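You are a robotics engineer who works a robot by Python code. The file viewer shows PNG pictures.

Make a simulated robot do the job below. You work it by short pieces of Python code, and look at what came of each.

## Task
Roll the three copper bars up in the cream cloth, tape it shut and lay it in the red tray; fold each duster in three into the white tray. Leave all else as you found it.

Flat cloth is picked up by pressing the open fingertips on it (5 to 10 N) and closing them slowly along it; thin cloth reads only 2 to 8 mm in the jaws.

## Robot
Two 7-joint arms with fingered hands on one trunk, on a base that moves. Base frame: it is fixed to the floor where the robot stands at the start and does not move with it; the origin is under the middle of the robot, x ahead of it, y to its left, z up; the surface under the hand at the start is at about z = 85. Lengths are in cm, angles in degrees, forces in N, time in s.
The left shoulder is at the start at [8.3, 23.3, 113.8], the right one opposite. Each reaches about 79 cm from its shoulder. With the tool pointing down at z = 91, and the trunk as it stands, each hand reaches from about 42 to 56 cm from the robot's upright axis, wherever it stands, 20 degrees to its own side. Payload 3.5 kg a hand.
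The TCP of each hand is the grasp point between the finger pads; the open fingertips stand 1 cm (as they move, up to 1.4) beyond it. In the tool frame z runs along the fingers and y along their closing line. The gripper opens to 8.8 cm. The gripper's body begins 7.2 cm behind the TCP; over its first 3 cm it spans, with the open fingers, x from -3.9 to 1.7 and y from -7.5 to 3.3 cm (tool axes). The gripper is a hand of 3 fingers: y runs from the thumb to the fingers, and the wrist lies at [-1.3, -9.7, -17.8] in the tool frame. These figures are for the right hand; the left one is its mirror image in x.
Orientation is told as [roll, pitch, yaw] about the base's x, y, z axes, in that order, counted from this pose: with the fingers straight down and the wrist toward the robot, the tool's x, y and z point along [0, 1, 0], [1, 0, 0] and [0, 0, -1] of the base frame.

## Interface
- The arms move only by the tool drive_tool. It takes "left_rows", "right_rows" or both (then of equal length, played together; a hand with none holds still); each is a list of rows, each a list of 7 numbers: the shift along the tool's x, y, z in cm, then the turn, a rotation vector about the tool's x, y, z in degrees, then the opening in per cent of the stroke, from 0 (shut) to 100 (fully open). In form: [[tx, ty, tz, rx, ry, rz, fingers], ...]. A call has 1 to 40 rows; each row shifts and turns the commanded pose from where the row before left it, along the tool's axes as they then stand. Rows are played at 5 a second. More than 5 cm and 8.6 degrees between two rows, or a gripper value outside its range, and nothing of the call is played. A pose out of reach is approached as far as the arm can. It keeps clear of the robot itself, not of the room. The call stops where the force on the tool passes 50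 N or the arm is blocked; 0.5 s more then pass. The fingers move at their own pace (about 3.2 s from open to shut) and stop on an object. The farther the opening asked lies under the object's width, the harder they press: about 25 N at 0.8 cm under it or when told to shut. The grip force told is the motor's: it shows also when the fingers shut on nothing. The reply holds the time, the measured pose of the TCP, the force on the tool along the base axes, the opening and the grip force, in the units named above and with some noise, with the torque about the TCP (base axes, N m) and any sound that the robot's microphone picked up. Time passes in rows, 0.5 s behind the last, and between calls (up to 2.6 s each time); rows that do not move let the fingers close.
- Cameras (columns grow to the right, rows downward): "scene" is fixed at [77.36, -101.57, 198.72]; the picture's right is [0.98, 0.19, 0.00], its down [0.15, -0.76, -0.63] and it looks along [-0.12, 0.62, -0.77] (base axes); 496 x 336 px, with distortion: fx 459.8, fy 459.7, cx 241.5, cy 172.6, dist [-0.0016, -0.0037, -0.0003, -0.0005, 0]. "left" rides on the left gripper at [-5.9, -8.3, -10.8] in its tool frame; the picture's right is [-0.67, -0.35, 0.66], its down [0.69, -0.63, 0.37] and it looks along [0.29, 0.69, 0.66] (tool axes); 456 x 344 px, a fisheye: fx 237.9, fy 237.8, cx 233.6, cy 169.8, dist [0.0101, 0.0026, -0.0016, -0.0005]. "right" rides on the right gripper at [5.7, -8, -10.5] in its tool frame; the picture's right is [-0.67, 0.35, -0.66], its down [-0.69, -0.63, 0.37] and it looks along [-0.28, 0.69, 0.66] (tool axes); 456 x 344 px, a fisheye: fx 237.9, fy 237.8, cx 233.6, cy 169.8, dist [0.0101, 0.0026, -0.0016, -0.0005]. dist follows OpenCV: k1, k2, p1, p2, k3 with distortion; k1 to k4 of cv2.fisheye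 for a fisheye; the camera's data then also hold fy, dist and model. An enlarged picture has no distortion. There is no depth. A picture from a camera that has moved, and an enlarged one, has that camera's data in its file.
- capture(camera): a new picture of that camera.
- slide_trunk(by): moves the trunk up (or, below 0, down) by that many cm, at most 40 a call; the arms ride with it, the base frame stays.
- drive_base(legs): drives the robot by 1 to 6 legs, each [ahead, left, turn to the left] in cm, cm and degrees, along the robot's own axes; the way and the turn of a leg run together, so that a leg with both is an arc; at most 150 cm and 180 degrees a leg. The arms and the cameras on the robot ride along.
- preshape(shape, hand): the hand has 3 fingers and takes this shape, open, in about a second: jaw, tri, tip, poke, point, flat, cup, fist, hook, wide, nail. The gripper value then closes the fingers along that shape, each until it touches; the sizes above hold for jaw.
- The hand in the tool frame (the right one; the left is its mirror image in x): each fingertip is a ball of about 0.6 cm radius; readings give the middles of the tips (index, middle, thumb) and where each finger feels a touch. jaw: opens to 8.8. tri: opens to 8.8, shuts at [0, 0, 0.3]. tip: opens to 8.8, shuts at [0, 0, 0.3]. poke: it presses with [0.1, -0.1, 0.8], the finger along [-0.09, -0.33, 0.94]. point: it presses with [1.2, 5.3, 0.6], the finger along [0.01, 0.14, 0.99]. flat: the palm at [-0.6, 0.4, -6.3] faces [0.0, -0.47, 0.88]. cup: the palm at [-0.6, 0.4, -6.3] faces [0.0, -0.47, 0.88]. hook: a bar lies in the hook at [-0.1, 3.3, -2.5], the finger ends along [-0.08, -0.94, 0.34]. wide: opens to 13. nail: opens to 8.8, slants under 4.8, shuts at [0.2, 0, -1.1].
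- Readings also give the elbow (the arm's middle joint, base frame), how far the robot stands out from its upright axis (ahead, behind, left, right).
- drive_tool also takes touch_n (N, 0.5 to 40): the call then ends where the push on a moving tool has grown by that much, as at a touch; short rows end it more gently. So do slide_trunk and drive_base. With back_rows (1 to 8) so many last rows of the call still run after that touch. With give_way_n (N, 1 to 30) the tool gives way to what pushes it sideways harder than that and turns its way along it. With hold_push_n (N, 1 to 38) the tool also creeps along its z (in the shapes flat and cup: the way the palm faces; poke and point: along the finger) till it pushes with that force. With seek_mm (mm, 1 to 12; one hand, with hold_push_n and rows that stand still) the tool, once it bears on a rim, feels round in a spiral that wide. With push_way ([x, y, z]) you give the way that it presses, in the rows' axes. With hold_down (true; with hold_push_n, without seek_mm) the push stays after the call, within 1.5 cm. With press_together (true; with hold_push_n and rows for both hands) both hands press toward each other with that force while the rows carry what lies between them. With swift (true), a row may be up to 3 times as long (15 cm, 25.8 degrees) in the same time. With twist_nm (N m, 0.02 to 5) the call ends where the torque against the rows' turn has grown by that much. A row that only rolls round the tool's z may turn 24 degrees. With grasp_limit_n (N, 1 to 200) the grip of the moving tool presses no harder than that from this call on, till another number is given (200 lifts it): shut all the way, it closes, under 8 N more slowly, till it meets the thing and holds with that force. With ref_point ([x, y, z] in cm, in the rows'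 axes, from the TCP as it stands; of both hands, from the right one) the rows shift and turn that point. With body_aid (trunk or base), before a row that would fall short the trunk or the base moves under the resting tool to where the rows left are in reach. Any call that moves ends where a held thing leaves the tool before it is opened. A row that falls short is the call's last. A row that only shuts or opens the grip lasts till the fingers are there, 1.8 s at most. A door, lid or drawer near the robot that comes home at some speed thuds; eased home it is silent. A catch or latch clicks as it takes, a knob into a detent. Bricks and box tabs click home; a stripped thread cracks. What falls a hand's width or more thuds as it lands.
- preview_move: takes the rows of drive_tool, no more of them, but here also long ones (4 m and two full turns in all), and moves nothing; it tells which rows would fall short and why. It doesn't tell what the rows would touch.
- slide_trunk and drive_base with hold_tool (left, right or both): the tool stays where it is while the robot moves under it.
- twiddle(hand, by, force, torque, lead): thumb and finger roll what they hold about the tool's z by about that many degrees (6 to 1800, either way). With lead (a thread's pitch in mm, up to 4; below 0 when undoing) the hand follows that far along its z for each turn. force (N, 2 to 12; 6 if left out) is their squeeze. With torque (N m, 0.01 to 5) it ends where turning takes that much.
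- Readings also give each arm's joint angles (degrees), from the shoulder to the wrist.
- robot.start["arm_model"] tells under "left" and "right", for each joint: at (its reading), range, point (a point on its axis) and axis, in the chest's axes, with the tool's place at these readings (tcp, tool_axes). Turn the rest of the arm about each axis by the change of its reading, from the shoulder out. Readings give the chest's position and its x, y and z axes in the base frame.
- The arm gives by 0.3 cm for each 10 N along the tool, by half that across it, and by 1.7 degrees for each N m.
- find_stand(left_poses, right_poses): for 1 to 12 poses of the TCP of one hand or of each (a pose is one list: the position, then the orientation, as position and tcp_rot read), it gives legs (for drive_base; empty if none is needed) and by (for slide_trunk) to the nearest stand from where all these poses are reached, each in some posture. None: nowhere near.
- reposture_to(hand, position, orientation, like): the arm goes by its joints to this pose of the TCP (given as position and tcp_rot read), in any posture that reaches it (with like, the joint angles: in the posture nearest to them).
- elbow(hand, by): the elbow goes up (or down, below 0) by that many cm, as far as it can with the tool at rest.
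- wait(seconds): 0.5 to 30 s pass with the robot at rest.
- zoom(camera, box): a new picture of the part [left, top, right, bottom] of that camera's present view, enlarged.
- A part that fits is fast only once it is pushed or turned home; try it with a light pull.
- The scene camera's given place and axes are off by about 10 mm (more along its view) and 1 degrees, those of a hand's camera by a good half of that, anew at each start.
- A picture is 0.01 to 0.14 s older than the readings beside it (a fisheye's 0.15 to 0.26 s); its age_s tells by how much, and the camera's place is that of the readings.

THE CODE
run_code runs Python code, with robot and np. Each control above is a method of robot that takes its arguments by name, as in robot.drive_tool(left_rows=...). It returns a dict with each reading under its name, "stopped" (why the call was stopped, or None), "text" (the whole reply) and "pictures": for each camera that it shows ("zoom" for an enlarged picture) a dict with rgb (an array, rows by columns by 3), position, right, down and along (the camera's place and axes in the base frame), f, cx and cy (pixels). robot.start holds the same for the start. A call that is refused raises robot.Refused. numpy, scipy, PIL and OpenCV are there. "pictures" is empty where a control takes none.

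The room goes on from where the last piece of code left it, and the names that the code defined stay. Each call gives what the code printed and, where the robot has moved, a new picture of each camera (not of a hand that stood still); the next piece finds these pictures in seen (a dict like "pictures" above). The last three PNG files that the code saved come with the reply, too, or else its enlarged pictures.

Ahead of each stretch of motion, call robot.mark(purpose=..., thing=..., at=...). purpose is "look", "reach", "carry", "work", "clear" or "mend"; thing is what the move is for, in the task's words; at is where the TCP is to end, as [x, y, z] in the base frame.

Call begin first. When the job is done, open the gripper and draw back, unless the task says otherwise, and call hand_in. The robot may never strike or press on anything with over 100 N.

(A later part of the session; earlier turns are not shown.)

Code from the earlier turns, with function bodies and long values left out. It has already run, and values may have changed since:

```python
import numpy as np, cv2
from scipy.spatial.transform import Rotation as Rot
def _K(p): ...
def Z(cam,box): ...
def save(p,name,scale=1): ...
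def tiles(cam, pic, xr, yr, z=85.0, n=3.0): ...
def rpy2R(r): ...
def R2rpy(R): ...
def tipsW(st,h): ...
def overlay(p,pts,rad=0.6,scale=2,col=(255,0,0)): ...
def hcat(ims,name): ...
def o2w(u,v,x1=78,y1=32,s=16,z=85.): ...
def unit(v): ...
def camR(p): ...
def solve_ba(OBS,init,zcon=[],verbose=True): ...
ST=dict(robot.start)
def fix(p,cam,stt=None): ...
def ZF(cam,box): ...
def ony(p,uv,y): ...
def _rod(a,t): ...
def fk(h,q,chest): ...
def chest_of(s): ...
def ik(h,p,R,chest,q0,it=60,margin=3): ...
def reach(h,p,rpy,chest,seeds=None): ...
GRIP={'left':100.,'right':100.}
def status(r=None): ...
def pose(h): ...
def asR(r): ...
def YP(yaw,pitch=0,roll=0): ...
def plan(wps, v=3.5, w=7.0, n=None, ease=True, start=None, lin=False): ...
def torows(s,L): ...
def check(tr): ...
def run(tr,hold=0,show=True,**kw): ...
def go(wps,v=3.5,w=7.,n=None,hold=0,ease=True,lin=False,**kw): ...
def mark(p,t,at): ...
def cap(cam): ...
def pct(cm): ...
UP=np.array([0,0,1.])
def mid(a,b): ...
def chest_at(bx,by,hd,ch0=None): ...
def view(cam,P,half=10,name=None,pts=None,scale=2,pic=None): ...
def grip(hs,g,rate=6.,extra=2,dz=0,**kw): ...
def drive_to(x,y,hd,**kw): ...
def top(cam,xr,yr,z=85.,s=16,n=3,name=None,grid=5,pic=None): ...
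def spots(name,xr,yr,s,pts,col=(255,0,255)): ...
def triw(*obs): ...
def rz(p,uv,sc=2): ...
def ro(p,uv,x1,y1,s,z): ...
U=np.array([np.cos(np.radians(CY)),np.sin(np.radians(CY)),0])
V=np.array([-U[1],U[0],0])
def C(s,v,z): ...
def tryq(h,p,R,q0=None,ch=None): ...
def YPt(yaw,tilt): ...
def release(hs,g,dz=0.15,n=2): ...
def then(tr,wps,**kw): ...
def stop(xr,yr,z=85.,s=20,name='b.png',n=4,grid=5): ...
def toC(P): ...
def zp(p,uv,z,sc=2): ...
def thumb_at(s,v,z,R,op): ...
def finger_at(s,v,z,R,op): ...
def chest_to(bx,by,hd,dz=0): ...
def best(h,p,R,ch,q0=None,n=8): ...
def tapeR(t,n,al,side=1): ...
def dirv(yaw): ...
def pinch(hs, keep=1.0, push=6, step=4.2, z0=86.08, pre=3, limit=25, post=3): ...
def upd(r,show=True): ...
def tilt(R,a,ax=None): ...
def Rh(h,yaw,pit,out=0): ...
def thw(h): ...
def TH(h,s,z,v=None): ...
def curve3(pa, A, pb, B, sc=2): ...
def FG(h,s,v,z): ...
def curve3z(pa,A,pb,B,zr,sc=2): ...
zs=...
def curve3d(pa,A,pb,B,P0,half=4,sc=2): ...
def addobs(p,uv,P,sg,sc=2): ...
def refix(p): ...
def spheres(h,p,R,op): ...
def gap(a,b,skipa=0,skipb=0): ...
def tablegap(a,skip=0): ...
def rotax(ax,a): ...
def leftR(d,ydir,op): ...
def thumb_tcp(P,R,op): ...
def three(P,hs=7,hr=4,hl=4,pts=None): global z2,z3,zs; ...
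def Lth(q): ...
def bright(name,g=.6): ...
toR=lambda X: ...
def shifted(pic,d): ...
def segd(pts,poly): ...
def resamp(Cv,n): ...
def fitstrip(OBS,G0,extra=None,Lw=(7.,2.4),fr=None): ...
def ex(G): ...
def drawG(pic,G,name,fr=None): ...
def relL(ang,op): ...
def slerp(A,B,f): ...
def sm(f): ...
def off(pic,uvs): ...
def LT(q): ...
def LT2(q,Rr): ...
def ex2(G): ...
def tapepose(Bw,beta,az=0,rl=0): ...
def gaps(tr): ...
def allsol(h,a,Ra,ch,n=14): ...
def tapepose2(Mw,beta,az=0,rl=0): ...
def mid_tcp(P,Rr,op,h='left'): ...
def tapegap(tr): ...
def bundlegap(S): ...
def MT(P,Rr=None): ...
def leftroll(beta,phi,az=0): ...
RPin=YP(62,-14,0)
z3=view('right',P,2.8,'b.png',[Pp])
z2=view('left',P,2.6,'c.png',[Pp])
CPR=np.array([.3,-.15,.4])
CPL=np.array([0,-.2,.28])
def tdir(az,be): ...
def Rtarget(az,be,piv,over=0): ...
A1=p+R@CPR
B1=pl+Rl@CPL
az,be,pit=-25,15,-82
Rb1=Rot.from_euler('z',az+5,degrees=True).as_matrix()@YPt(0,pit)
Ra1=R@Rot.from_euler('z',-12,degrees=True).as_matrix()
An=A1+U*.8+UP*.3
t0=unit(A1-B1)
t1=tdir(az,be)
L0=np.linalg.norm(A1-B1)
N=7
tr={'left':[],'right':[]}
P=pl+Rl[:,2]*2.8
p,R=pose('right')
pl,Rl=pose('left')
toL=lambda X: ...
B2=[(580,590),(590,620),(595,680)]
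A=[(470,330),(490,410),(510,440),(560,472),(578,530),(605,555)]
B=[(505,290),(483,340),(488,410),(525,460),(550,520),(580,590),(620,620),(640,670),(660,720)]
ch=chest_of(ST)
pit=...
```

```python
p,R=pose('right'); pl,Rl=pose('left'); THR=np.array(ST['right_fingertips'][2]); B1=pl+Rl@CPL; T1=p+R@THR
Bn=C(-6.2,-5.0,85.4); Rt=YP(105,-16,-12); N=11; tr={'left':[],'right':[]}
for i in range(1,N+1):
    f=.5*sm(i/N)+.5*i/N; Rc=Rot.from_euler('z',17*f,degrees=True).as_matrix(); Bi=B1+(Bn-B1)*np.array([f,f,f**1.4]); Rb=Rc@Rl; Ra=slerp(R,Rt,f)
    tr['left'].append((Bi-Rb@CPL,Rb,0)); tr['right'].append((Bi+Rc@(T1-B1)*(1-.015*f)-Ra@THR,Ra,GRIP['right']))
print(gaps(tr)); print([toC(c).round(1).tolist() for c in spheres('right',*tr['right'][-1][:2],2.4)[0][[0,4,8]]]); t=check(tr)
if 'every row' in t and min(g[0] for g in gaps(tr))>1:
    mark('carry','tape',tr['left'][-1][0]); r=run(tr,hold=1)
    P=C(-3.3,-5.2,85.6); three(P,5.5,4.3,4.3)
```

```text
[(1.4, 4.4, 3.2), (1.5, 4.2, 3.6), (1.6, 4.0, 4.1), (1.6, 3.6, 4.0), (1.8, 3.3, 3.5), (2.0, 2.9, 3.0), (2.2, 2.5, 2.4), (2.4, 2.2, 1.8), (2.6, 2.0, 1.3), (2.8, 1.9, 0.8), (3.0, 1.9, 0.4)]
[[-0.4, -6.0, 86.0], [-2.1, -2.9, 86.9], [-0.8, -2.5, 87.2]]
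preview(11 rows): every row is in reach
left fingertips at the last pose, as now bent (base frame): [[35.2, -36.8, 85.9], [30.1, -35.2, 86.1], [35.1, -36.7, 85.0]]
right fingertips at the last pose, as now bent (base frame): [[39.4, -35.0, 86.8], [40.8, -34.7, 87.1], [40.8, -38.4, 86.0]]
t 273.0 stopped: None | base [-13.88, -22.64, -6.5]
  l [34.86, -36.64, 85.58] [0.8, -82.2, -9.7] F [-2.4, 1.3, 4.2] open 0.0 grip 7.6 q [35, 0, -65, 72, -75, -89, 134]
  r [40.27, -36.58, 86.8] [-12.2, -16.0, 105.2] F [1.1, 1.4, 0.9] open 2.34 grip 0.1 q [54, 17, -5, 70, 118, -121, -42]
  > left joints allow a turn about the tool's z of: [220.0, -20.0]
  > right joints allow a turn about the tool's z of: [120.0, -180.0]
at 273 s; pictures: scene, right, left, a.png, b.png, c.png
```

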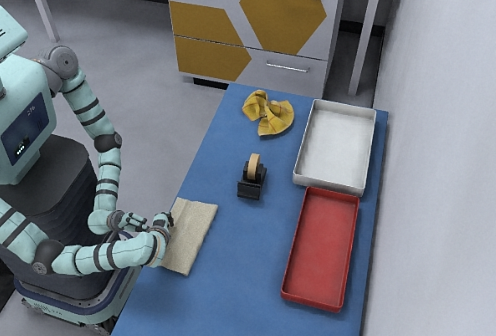

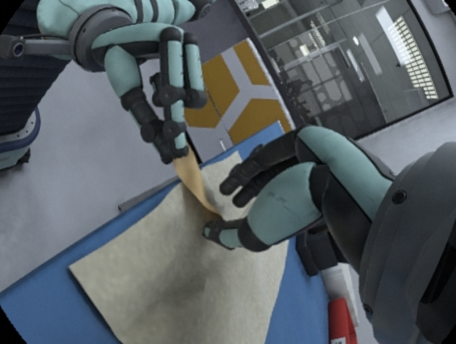

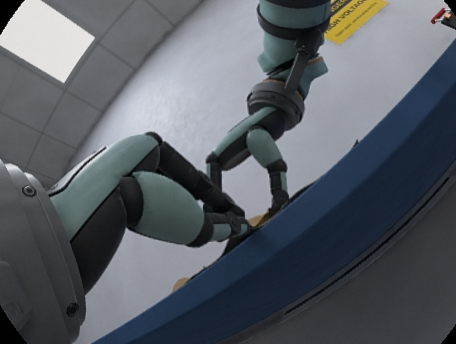

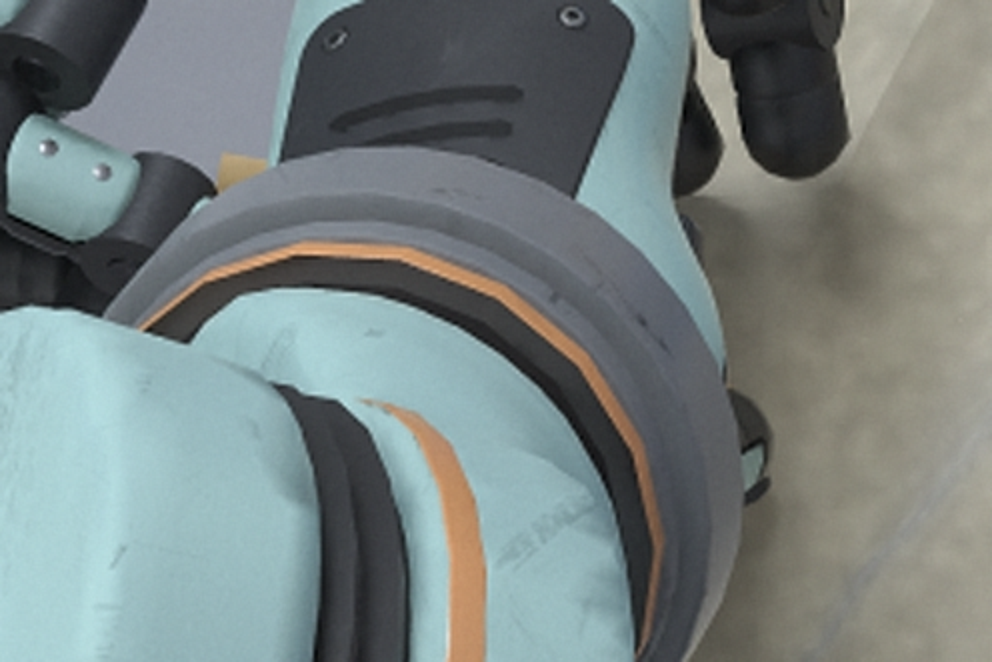

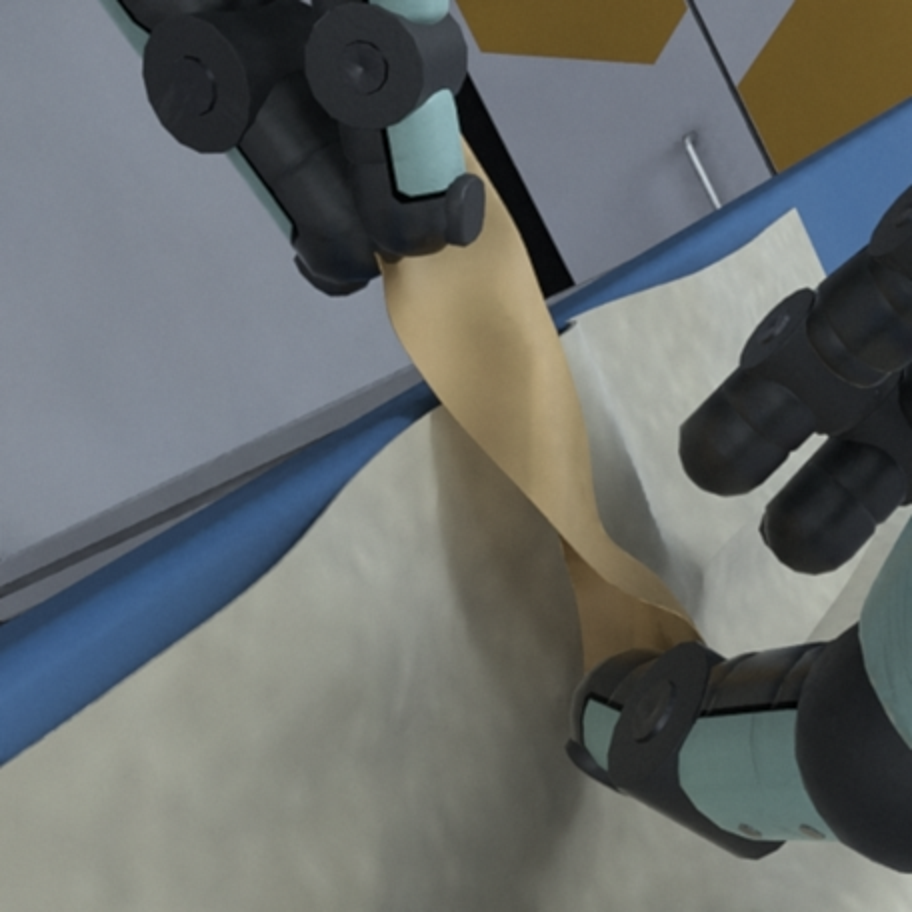

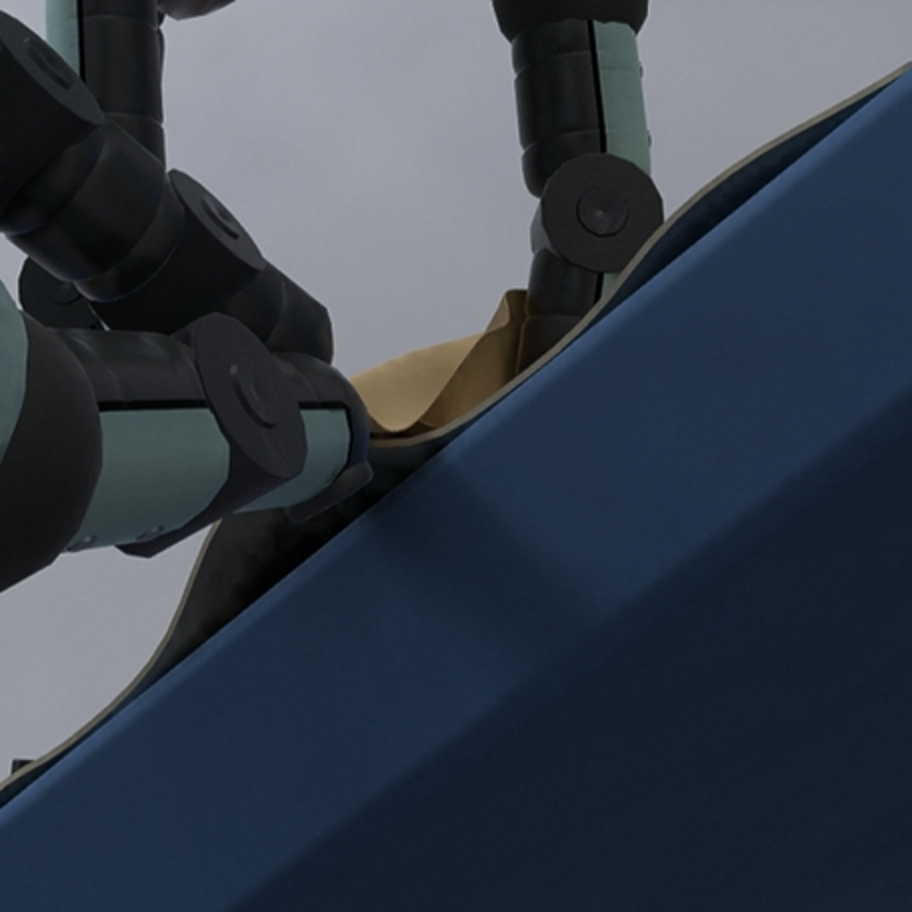

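```python
p,R=pose('right')
mark('clear','tape',p+U*1.7-V*.7+UP*.7)
r=go({'right':[(p+U*.8-V*.3+UP*.15,None),(p+U*1.7-V*.7+UP*.7,None)]},v=.22,hold=2)
P=C(-2.8,-5.2,85.6); three(P,5.5,4.3,4.3)
```

```text
t 275.7 stopped: None | base [-13.88, -22.64, -6.5]
  l [34.85, -36.66, 85.61] [0.7, -82.2, -9.6] F [-1.8, -0.5, 5.9] open 0.0 grip 8.1 q [35, 0, -65, 72, -75, -89, 134]
  r [41.89, -37.52, 87.46] [-12.3, -16.0, 105.3] F [2.7, 1.7, 0.5] open 2.32 grip 0.1 q [57, 18, -4, 65, 118, -122, -45]
  > right joints allow a turn about the tool's z of: [140.0, -170.0]
at 276 s; pictures: scene, right, a.png, b.png, c.png
```

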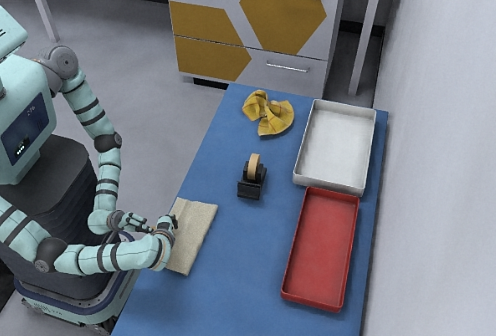

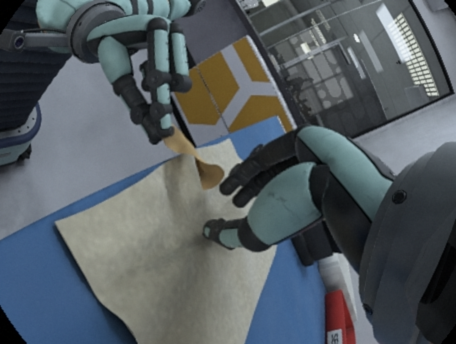

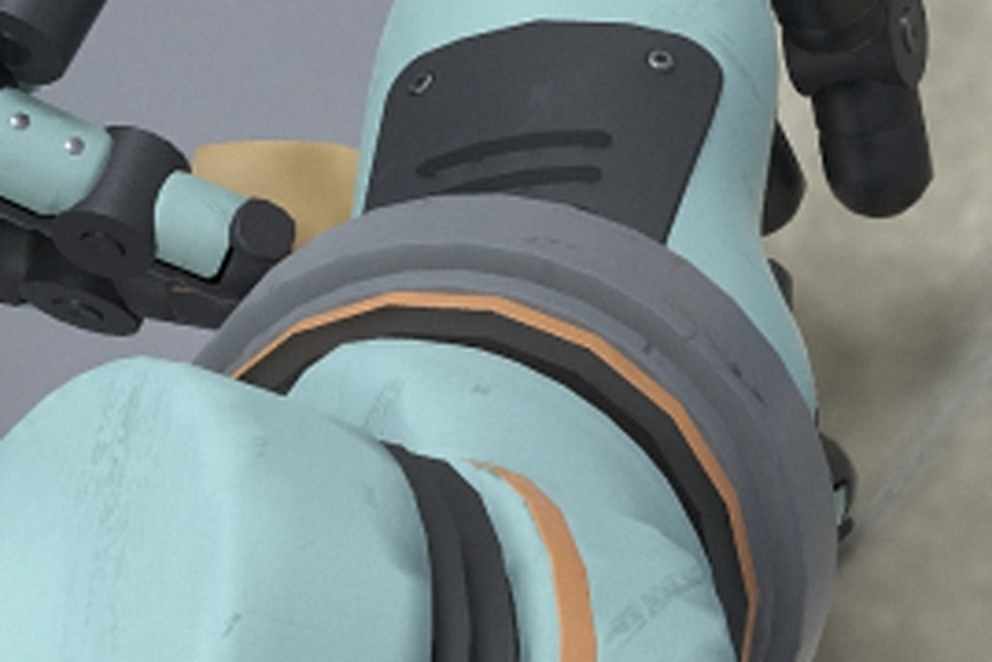

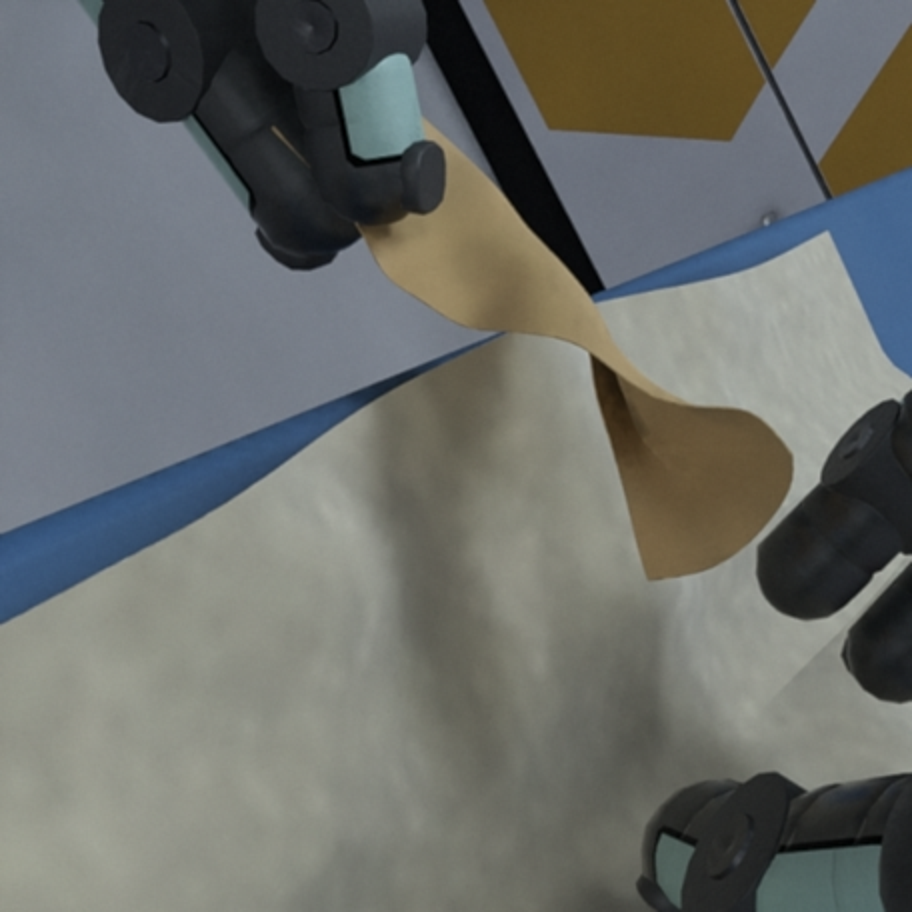

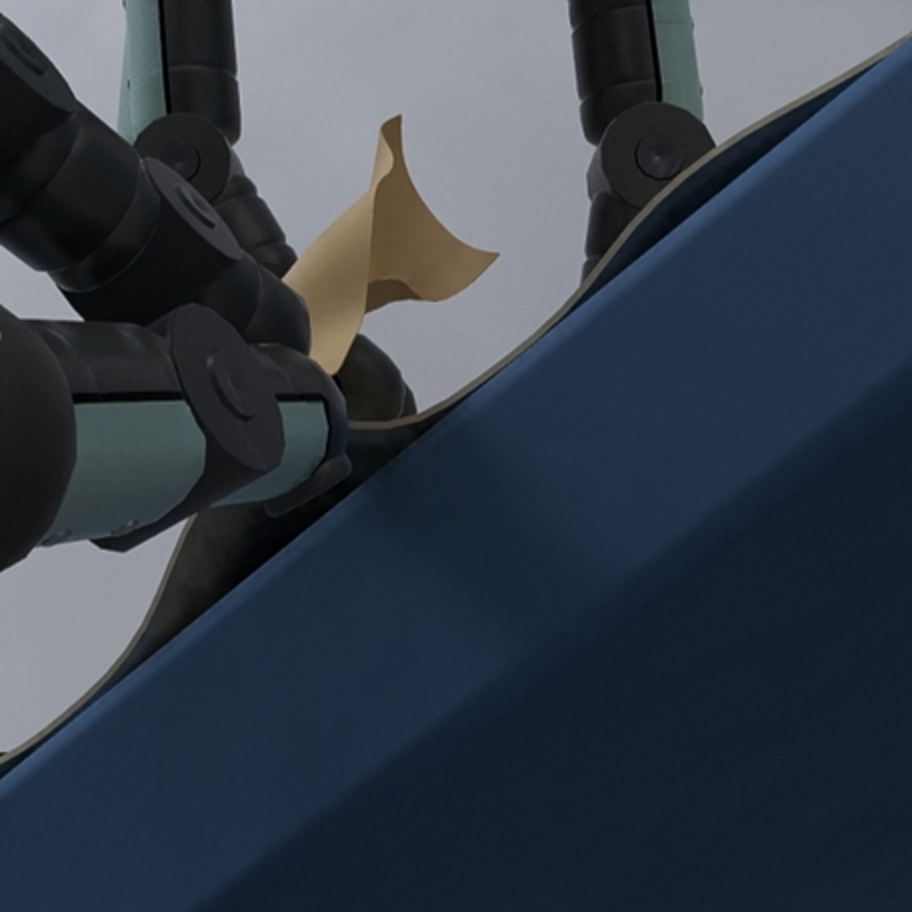

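```python
p,R=pose('right'); pl,Rl=pose('left')
for nm,a,b in [('A far',(648,580),(499,253)),('A near',(775,430),(400,114)),('A near2',(793,465),(400,114))]:
    X,e=triw(rz(z3,a),rz(z2,b)); print(nm,toC(X).round(2),e.round(2))
A=[(385,275),(430,308),(470,328),(560,337),(620,375),(680,402),(730,407)]
B=[(312,355),(330,375),(362,320),(372,230),(373,185),(392,160),(382,135),(400,114)]
for uv,Xs in zip(A,curve3d(z3,A,z2,B,P)): print('near',uv,[toC(X).round(2).tolist() for X in Xs])
A=[(592,365),(605,420),(625,490),(640,545)]
B=[(350,325),(365,312),(420,300),(440,300),(499,253)]
for uv,Xs in zip(A,curve3d(z3,A,z2,B,P)): print('far',uv,[toC(X).round(2).tolist() for X in Xs])
A=[(700,570),(750,540),(785,495)]
B=[(499,253),(450,235),(415,190),(402,150),(400,114)]
for uv,Xs in zip(A,curve3d(z3,A,z2,B,P)): print('end',uv,[toC(X).round(2).tolist() for X in Xs])
A=[(425,120),(480,175),(530,232),(590,295)]
B=[(195,150),(250,140),(350,145),(450,150)]
for uv,Xs in zip(A,curve3d(z3,A,zs,B,P)): print('far B',uv,[toC(X).round(2).tolist() for X in Xs])
zb=view('right',C(-2.8,-4.6,86.5),2.3,'b.png'); bright('b.png',.55); zc=view('left',C(-2.8,-4.6,86.5),2.,'c.png'); bright('c.png',.55)
```

```text
A far [-1.18 -6.36 87.31] [0.04 0.04]
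A near [-1.95 -6.49 89.15] [0.01 0.01]
A near2 [-1.66 -6.47 89.23] [0.09 0.09]
near (385, 275) [[-4.82, -5.84, 85.87]]
near (430, 308) []
near (470, 328) [[-4.02, -5.56, 86.27]]
near (560, 337) [[-3.5, -6.59, 87.72], [-3.53, -5.94, 87.35], [-3.59, -4.69, 86.63]]
near (620, 375) [[-2.97, -5.72, 87.61], [-2.97, -4.45, 86.93]]
near (680, 402) [[-2.52, -6.31, 88.35], [-2.5, -5.69, 88.04], [-2.45, -4.21, 87.29]]
near (730, 407) [[-2.3, -6.61, 88.91], [-2.29, -6.24, 88.74], [-2.26, -5.81, 88.54]]
far (592, 365) [[-3.18, -4.97, 86.98]]
far (605, 420) [[-2.64, -5.32, 87.02]]
far (625, 490) [[-1.95, -5.61, 87.04]]
far (640, 545) [[-1.46, -6.14, 87.23]]
end (700, 570) [[-1.02, -6.13, 87.67]]
end (750, 540) [[-1.07, -5.92, 88.17]]
end (785, 495) [[-1.33, -5.98, 88.72]]
far B (425, 120) [[-6.35, -3.76, 85.81]]
far B (480, 175) [[-5.56, -3.75, 86.11]]
far B (530, 232) [[-4.78, -3.7, 86.32]]
far B (590, 295) []
at 276 s; pictures: b.png, c.png
```

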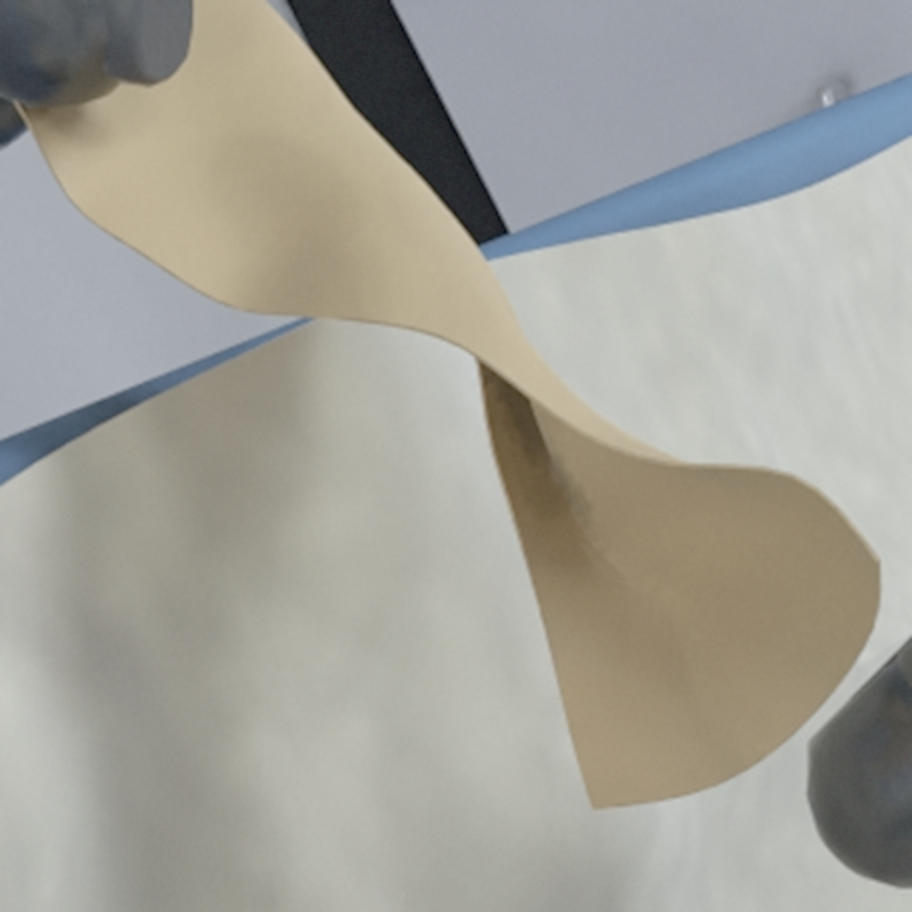

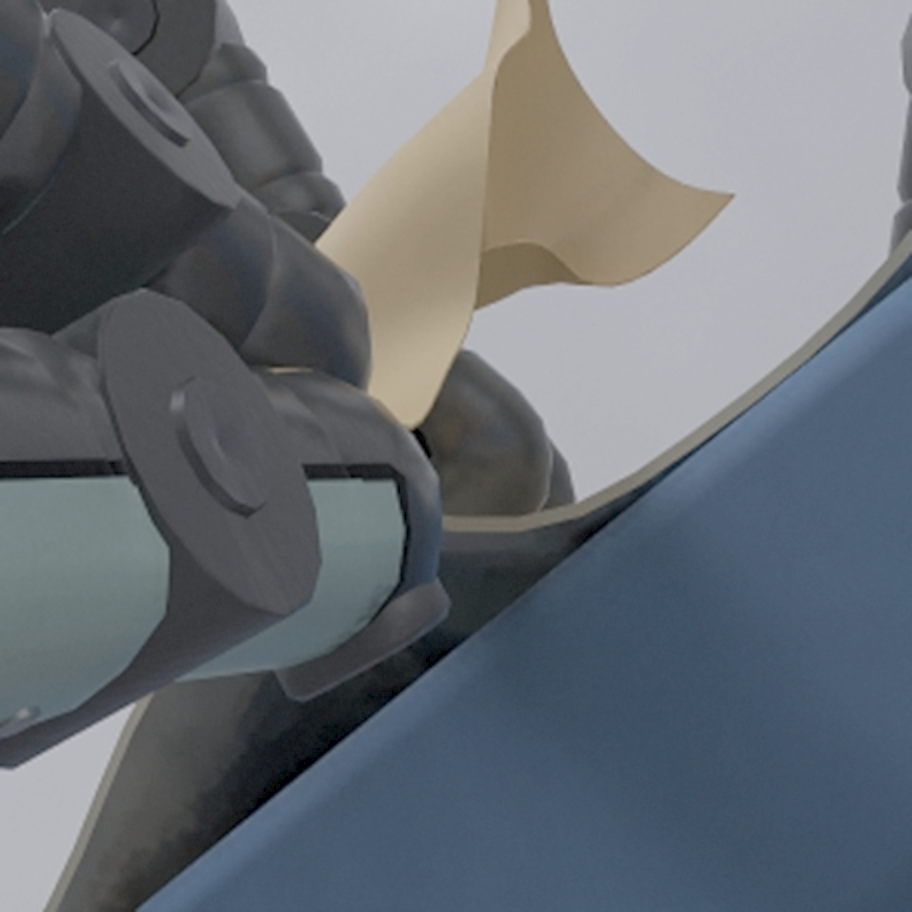

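```python
print(pose('left')[0], R2rpy(pose('left')[1]))
print(pose('right')[0], R2rpy(pose('right')[1]))
three(C(-4,-5.5,86.5),8,6,6)
```

```text
[ 34.85 -36.66  85.61] [  0.7 -82.2  -9.6]
[ 41.89 -37.52  87.46] [-12.3 -16.  105.3]
at 276 s; pictures: a.png, b.png, c.png
```

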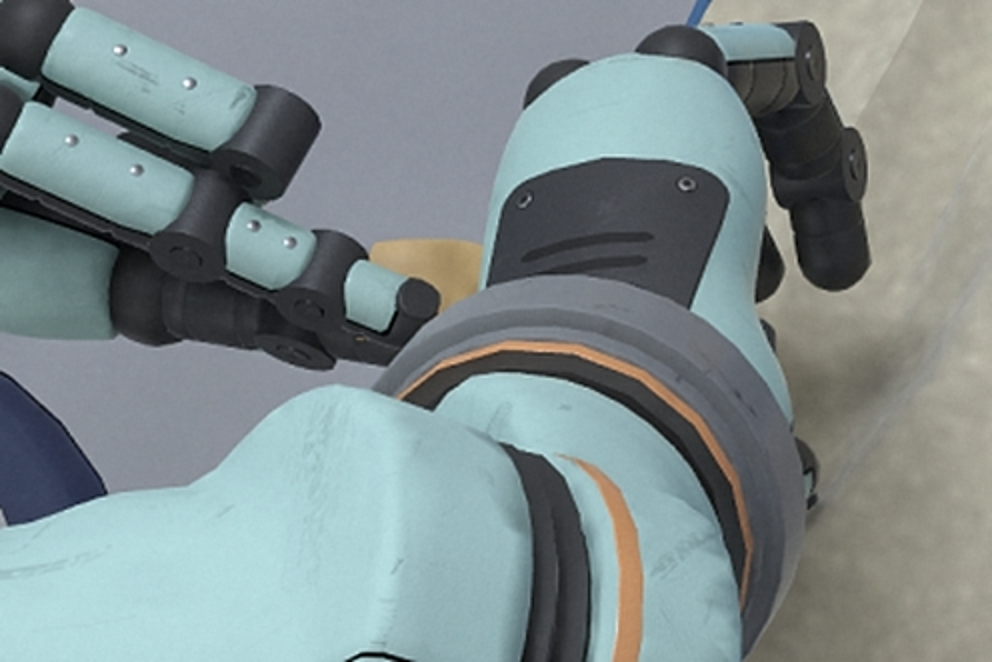

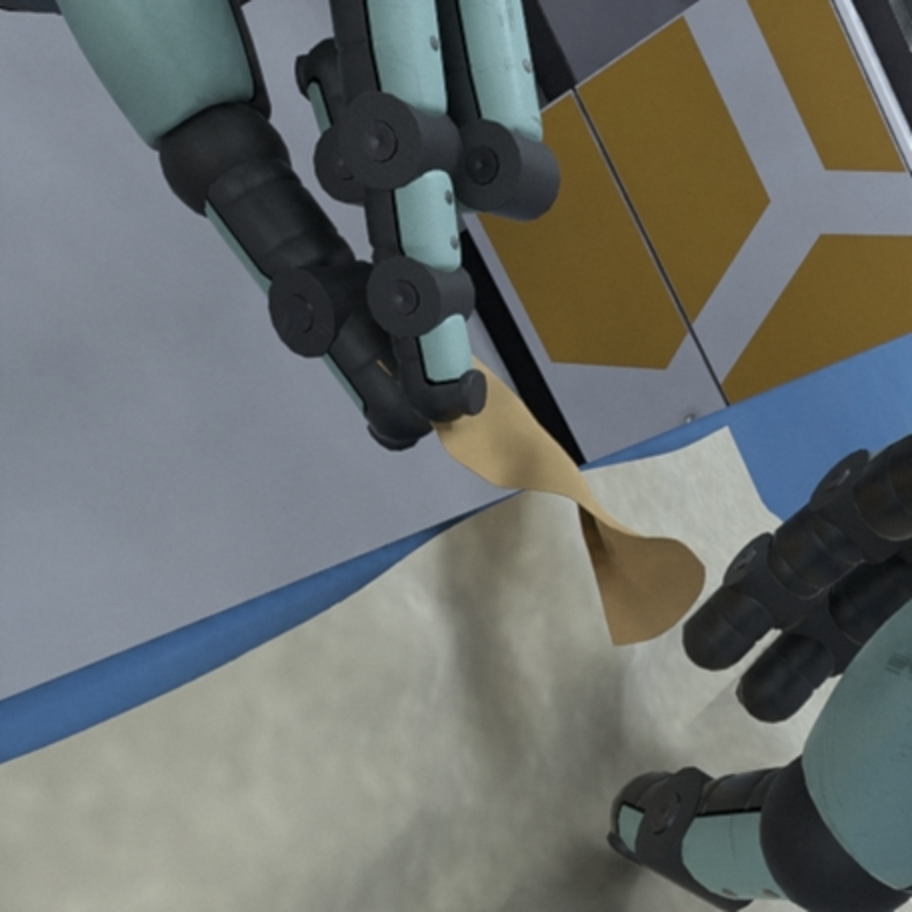

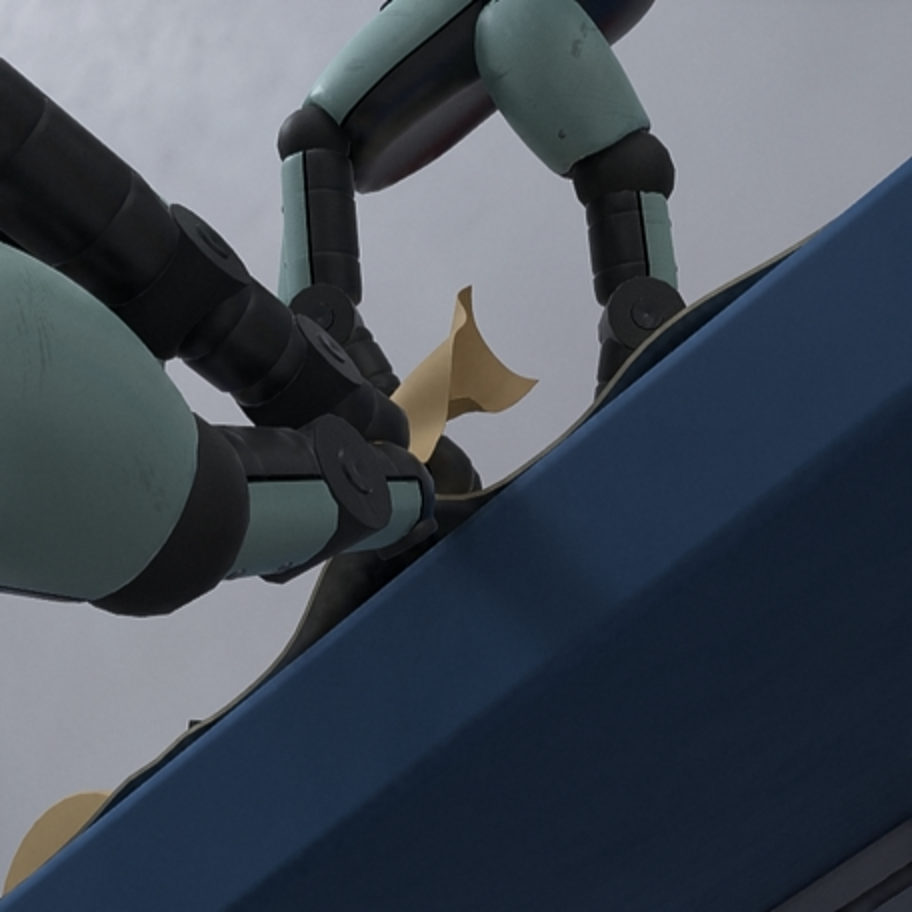

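```python
pl,Rl=pose('left'); p,R=pose('right')
pin0=pl+Rl@CPL; print(toC(pin0))
FAR=[(-6.35,-3.76,85.8),(-4.8,-3.7,86.3),(-3.2,-5.0,87.0),(-1.95,-5.6,87.0),(-1.18,-6.36,87.3)]
NEAR=[(-4.8,-5.85,85.9),(-4.0,-5.55,86.3),(-3.5,-5.9,87.3),(-2.5,-5.7,88.0),(-1.95,-6.5,89.15)]
TP=np.array([Rl.T@(C(*q)-pin0) for q in FAR+NEAR])
Rl0=Rl.copy()
def Rw(phi,up,az): return Rot.from_euler('z',az,degrees=True).as_matrix()@Rot.from_rotvec(-V*np.radians(up)).as_matrix()@Rot.from_rotvec(U*np.radians(phi)).as_matrix()
for phi,up,az,pin in [(85,10,18,(-6.3,-4.4,86.0)),(85,15,25,(-6.3,-4.8,85.9))]:
    Rn=Rw(phi,up,az)@Rl0; P=C(*pin)
    print(phi,up,az,R2rpy(Rn)); print(np.round([toC(P+Rn@q) for q in TP],2).tolist())
    Pth=C(-1.2,-5.4,88.6)
    tr=plan({'left':[(P+[0,0,.8]-Rw(20,3,4)@Rl0@CPL,Rw(20,3,4)@Rl0,0),(P+[0,0,.8]-Rn@CPL,Rn,0)],'right':[(p+[1.2,0,3.5],slerp(R,RPin,.3),pct(3.5)),(thumb_tcp(Pth,RPin,5.5),RPin,pct(5.5))]},v=1.5,w=6)
    print(check(tr)); print(np.round(gaps(tr),1).tolist())
```

```text
[-6.18 -5.04 85.37]
85 10 18 [ 96.11  -5.71 -70.78]
[[-6.58, -4.82, 87.26], [-4.99, -4.82, 87.63], [-3.04, -5.04, 86.69], [-1.75, -4.68, 86.32], [-0.8, -4.75, 85.74], [-4.69, -4.5, 85.49], [-3.89, -4.63, 85.96], [-3.06, -5.44, 85.78], [-1.95, -5.8, 86.21], [-0.95, -6.75, 85.62]]
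preview(17 rows): every row is in reach
left fingertips at the last pose, as now bent (base frame): [[35.3, -36.5, 86.8], [30.1, -37.8, 87.0], [35.0, -35.6, 86.8]]
right fingertips at the last pose, as now bent (base frame): [[41.9, -32.9, 89.7], [43.2, -33.6, 89.7], [40.7, -36.2, 89.0]]
every row is in reach
left fingertips at the last pose, as now bent (base frame): [[35.3, -36.5, 86.8], [30.1, -37.8, 87.0], [35.0, -35.6, 86.8]]
right fingertips at the last pose, as now bent (base frame): [[41.9, -32.9, 89.7], [43.2, -33.6, 89.7], [40.7, -36.2, 89.0]]
[[4.9, 1.9, 1.6], [5.6, 2.0, 2.7], [6.4, 2.2, 3.8], [6.9, 2.3, 4.4], [7.0, 2.4, 4.4], [7.1, 2.4, 4.4], [7.2, 2.4, 4.3], [7.4, 2.4, 4.3], [7.1, 2.5, 4.2], [6.9, 2.4, 4.2], [6.6, 2.4, 4.0], [6.2, 2.3, 3.9], [5.7, 2.2, 3.7], [5.1, 2.1, 3.5], [4.5, 2.0, 3.3], [3.9, 2.0, 3.0], [3.7, 2.0, 2.9]]
85 15 25 [101.11  -6.29 -64.3 ]
[[-6.62, -5.3, 87.12], [-5.08, -5.12, 87.62], [-3.05, -5.07, 86.84], [-1.79, -4.54, 86.59], [-0.79, -4.48, 86.08], [-4.66, -4.69, 85.52], [-3.88, -4.74, 86.05], [-2.95, -5.44, 85.93], [-1.84, -5.67, 86.44], [-0.69, -6.47, 85.91]]
preview(17 rows): every row is in reach
left fingertips at the last pose, as now bent (base frame): [[35.3, -36.9, 86.7], [30.3, -38.8, 86.4], [34.9, -36.1, 86.7]]
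right fingertips at the last pose, as now bent (base frame): [[41.9, -32.9, 89.7], [43.2, -33.6, 89.7], [40.7, -36.2, 89.0]]
every row is in reach
left fingertips at the last pose, as now bent (base frame): [[35.3, -36.9, 86.7], [30.3, -38.8, 86.4], [34.9, -36.1, 86.7]]
right fingertips at the last pose, as now bent (base frame): [[41.9, -32.9, 89.7], [43.2, -33.6, 89.7], [40.7, -36.2, 89.0]]
[[4.9, 1.9, 1.6], [5.7, 2.0, 2.8], [6.5, 2.2, 3.9], [7.0, 2.3, 4.4], [7.1, 2.3, 4.4], [7.3, 2.3, 4.4], [7.4, 2.4, 4.3], [7.3, 2.4, 4.3], [7.0, 2.4, 4.2], [6.8, 2.3, 4.1], [6.5, 2.2, 4.0], [6.1, 2.2, 3.9], [5.6, 2.1, 3.7], [5.1, 2.0, 3.5], [4.5, 1.9, 3.3], [3.9, 1.8, 3.0], [3.7, 1.8, 2.9]]
at 276 s; pictures: scene
```

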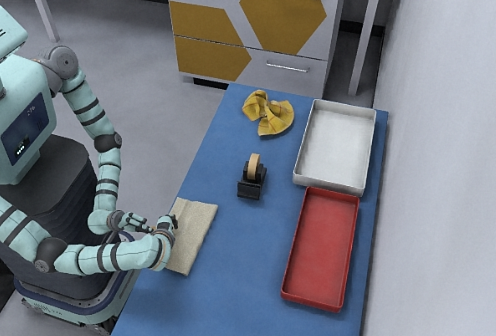

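```python
Rn=Rw(85,10,18)@Rl0; P=C(-6.3,-4.4,86.9); Pth=C(-1.2,-5.4,89.0)
mark('carry','tape',P-Rn@CPL)
tr=plan({'left':[(P-[0,0,.2]-Rw(20,3,4)@Rl0@CPL,Rw(20,3,4)@Rl0,0),(P-Rn@CPL,Rn,0)],'right':[(p+[1.2,0,3.5],slerp(R,RPin,.3),pct(3.5)),(thumb_tcp(Pth,RPin,5.5),RPin,pct(5.5))]},v=1.5,w=6)
run(tr,hold=2)
three(C(-3.5,-5.2,86.5),8,4.5,4.5)
```

```text
t 279.7 stopped: None | base [-13.88, -22.64, -6.5]
  l [34.84, -36.27, 86.89] [95.7, -5.7, -70.4] F [0.0, 0.5, 5.5] open 0.0 grip 7.6 q [44, 5, -71, 88, -41, -85, 27]
  r [41.52, -34.71, 90.03] [0.1, -13.8, 61.7] F [2.9, 0.5, 1.5] open 5.31 grip 0.0 q [48, 15, -7, 91, 88, -102, -4]
  > left joints allow a turn about the tool's z of: [80.0, -60.0]
  > right joints allow a turn about the tool's z of: [80.0, -230.0]
at 280 s; pictures: scene, right, left, a.png, b.png, c.png
```

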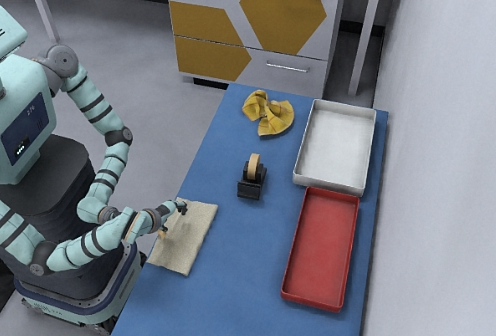

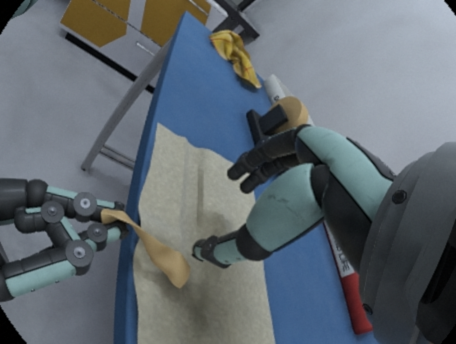

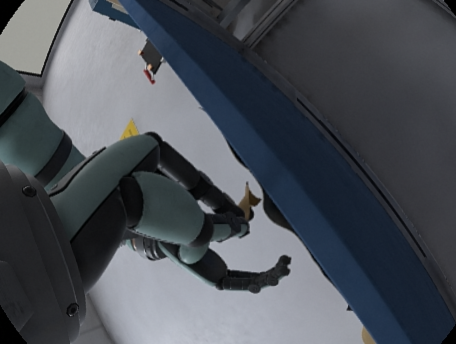

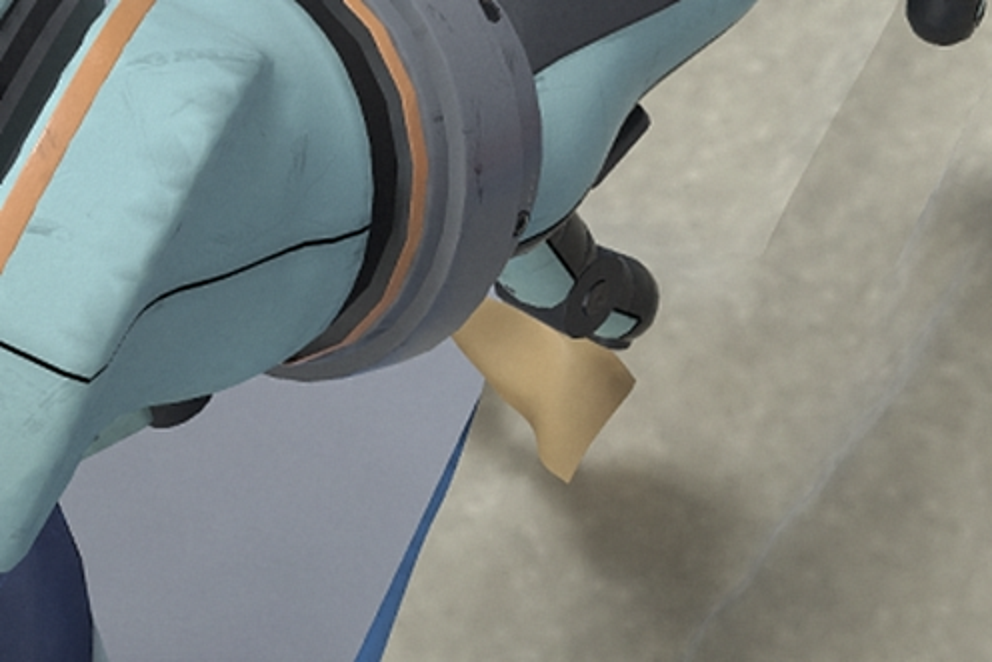

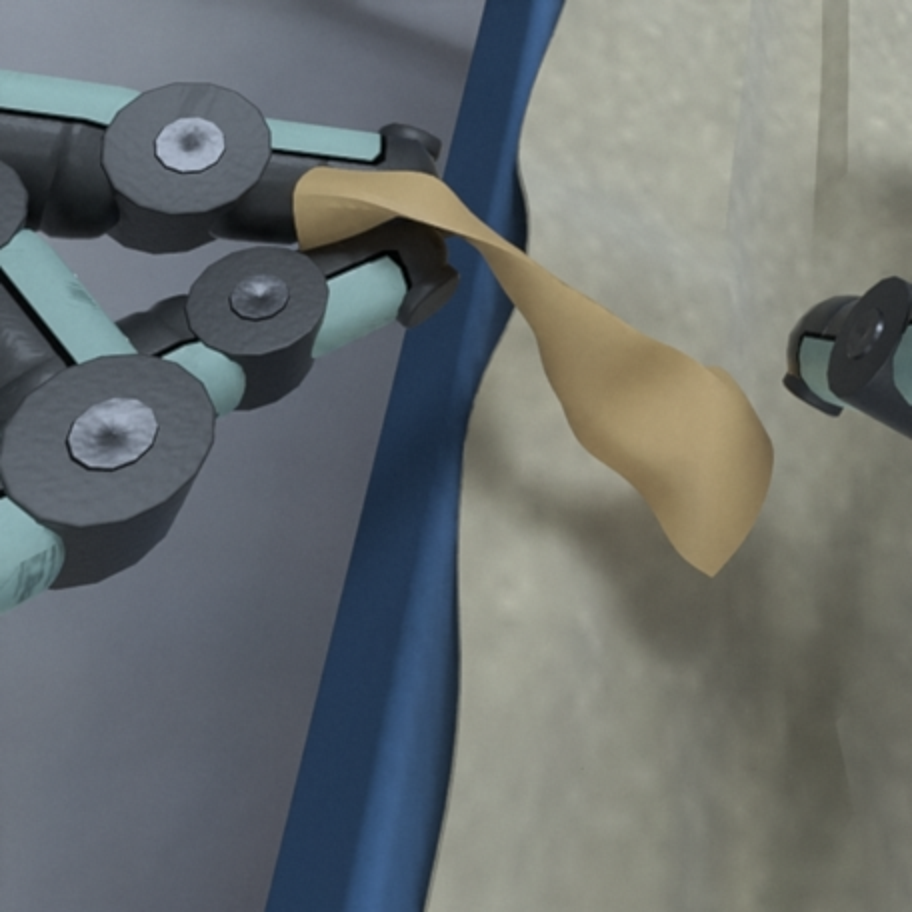

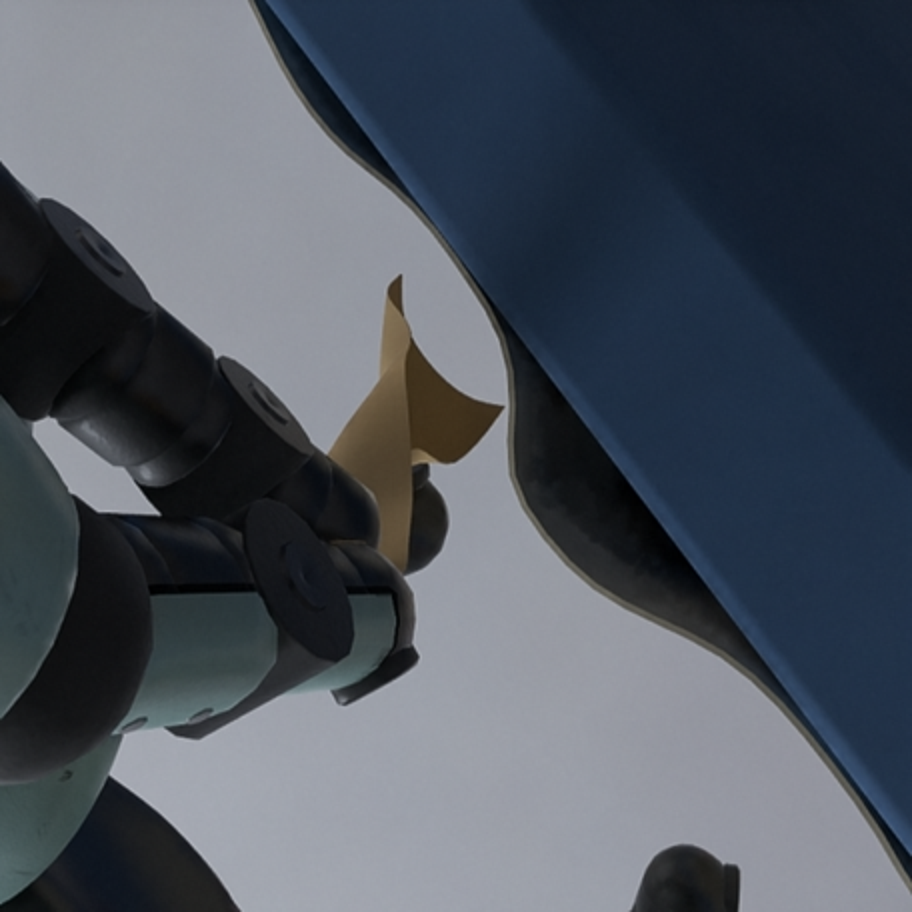

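```python
def T3(s=None,r=None,l=None):
    rays=[rz(z,uv) for z,uv in ((zs,s),(z3,r),(z2,l)) if uv is not None]
    return triw(*rays)
for k in [dict(s=(568,482),r=(711,576),l=(400,275)),dict(s=(635,381),l=(504,407)),dict(s=(536,428),r=(640,492))]:
    try:
        o=T3(**k); print(o, toC(o[0] if isinstance(o,tuple) else o))
    except Exception as e: print(e)
print([np.round(toC(q),2) for q in tipsW(ST,'right')])
```

```text
(array([ 39.67, -39.6 ,  86.84]), array([0.04, 0.02, 0.04])) [-1.34 -7.47 86.84]
(array([ 40.11, -37.65,  86.87]), array([0.01, 0.01])) [-1.1  -5.48 86.87]
(array([ 38.8 , -38.65,  86.67]), array([0.01, 0.01])) [-2.31 -6.61 86.67]
[array([ 0.78,  0.86, 90.51]), array([ 2.2 ,  0.29, 90.52]), array([-1.27, -5.42, 89.07])]
at 280 s; pictures: none, as the robot has not moved
```

```python
P=C(-5.5,-4.55,85.9); Pth=C(-1.15,-6.4,87.2)
mark('work','tape',thumb_tcp(C(-1.15,-6.4,85.8),RPin,5.4))
tr=plan({'left':[(P+[0,0,.7]+.1*U-Rn@CPL,Rn,0),(P-Rn@CPL,Rn,0)],'right':[(thumb_tcp(Pth+[0,0,1.],RPin,5.4),RPin,None),(thumb_tcp(Pth,RPin,5.4),RPin,None)]},v=.5)
run(tr)
r=go({'right':[(thumb_tcp(C(-1.15,-6.4,85.55),RPin,5.4),RPin,None)]},v=.25,ease=False,touch_n=9)
print([np.round(toC(q),2) for q in tipsW(ST,'right')])
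three(C(-3,-5.6,86),7,4.5,4.5)
```

```text
t 281.4 stopped: None | base [-13.88, -22.64, -6.5]
  l [35.67, -36.59, 85.92] [96.1, -5.8, -70.9] F [0.4, 0.6, 5.6] open 0.0 grip 8.3 q [44, 4, -71, 84, -42, -84, 29]
  r [41.39, -35.86, 88.21] [0.1, -13.8, 61.7] F [2.1, 1.3, 1.5] open 5.31 grip 0.1 q [46, 16, -6, 90, 88, -100, -7]
  > left joints allow a turn about the tool's z of: [80.0, -50.0]
  > right joints allow a turn about the tool's z of: [90.0, -220.0]
t 283.2 stopped: None | base [-13.88, -22.64, -6.5]
  l [35.63, -36.58, 85.94] [96.1, -5.8, -70.9] F [0.6, 0.4, 5.1] open 0.0 grip 7.9 q [44, 4, -71, 84, -42, -84, 29]
  r [41.43, -35.79, 86.9] [-0.1, -13.9, 62.2] F [-1.2, -2.2, 5.6] open 5.31 grip 0.1 q [45, 15, -6, 89, 87, -99, -10]
  > right joints allow a turn about the tool's z of: [80.0, -220.0]
[array([ 0.77, -0.22, 87.38]), array([ 2.2 , -0.77, 87.4 ]), array([-1.23, -6.52, 85.94])]
at 283 s; pictures: scene, right, left, a.png, b.png, c.png
```

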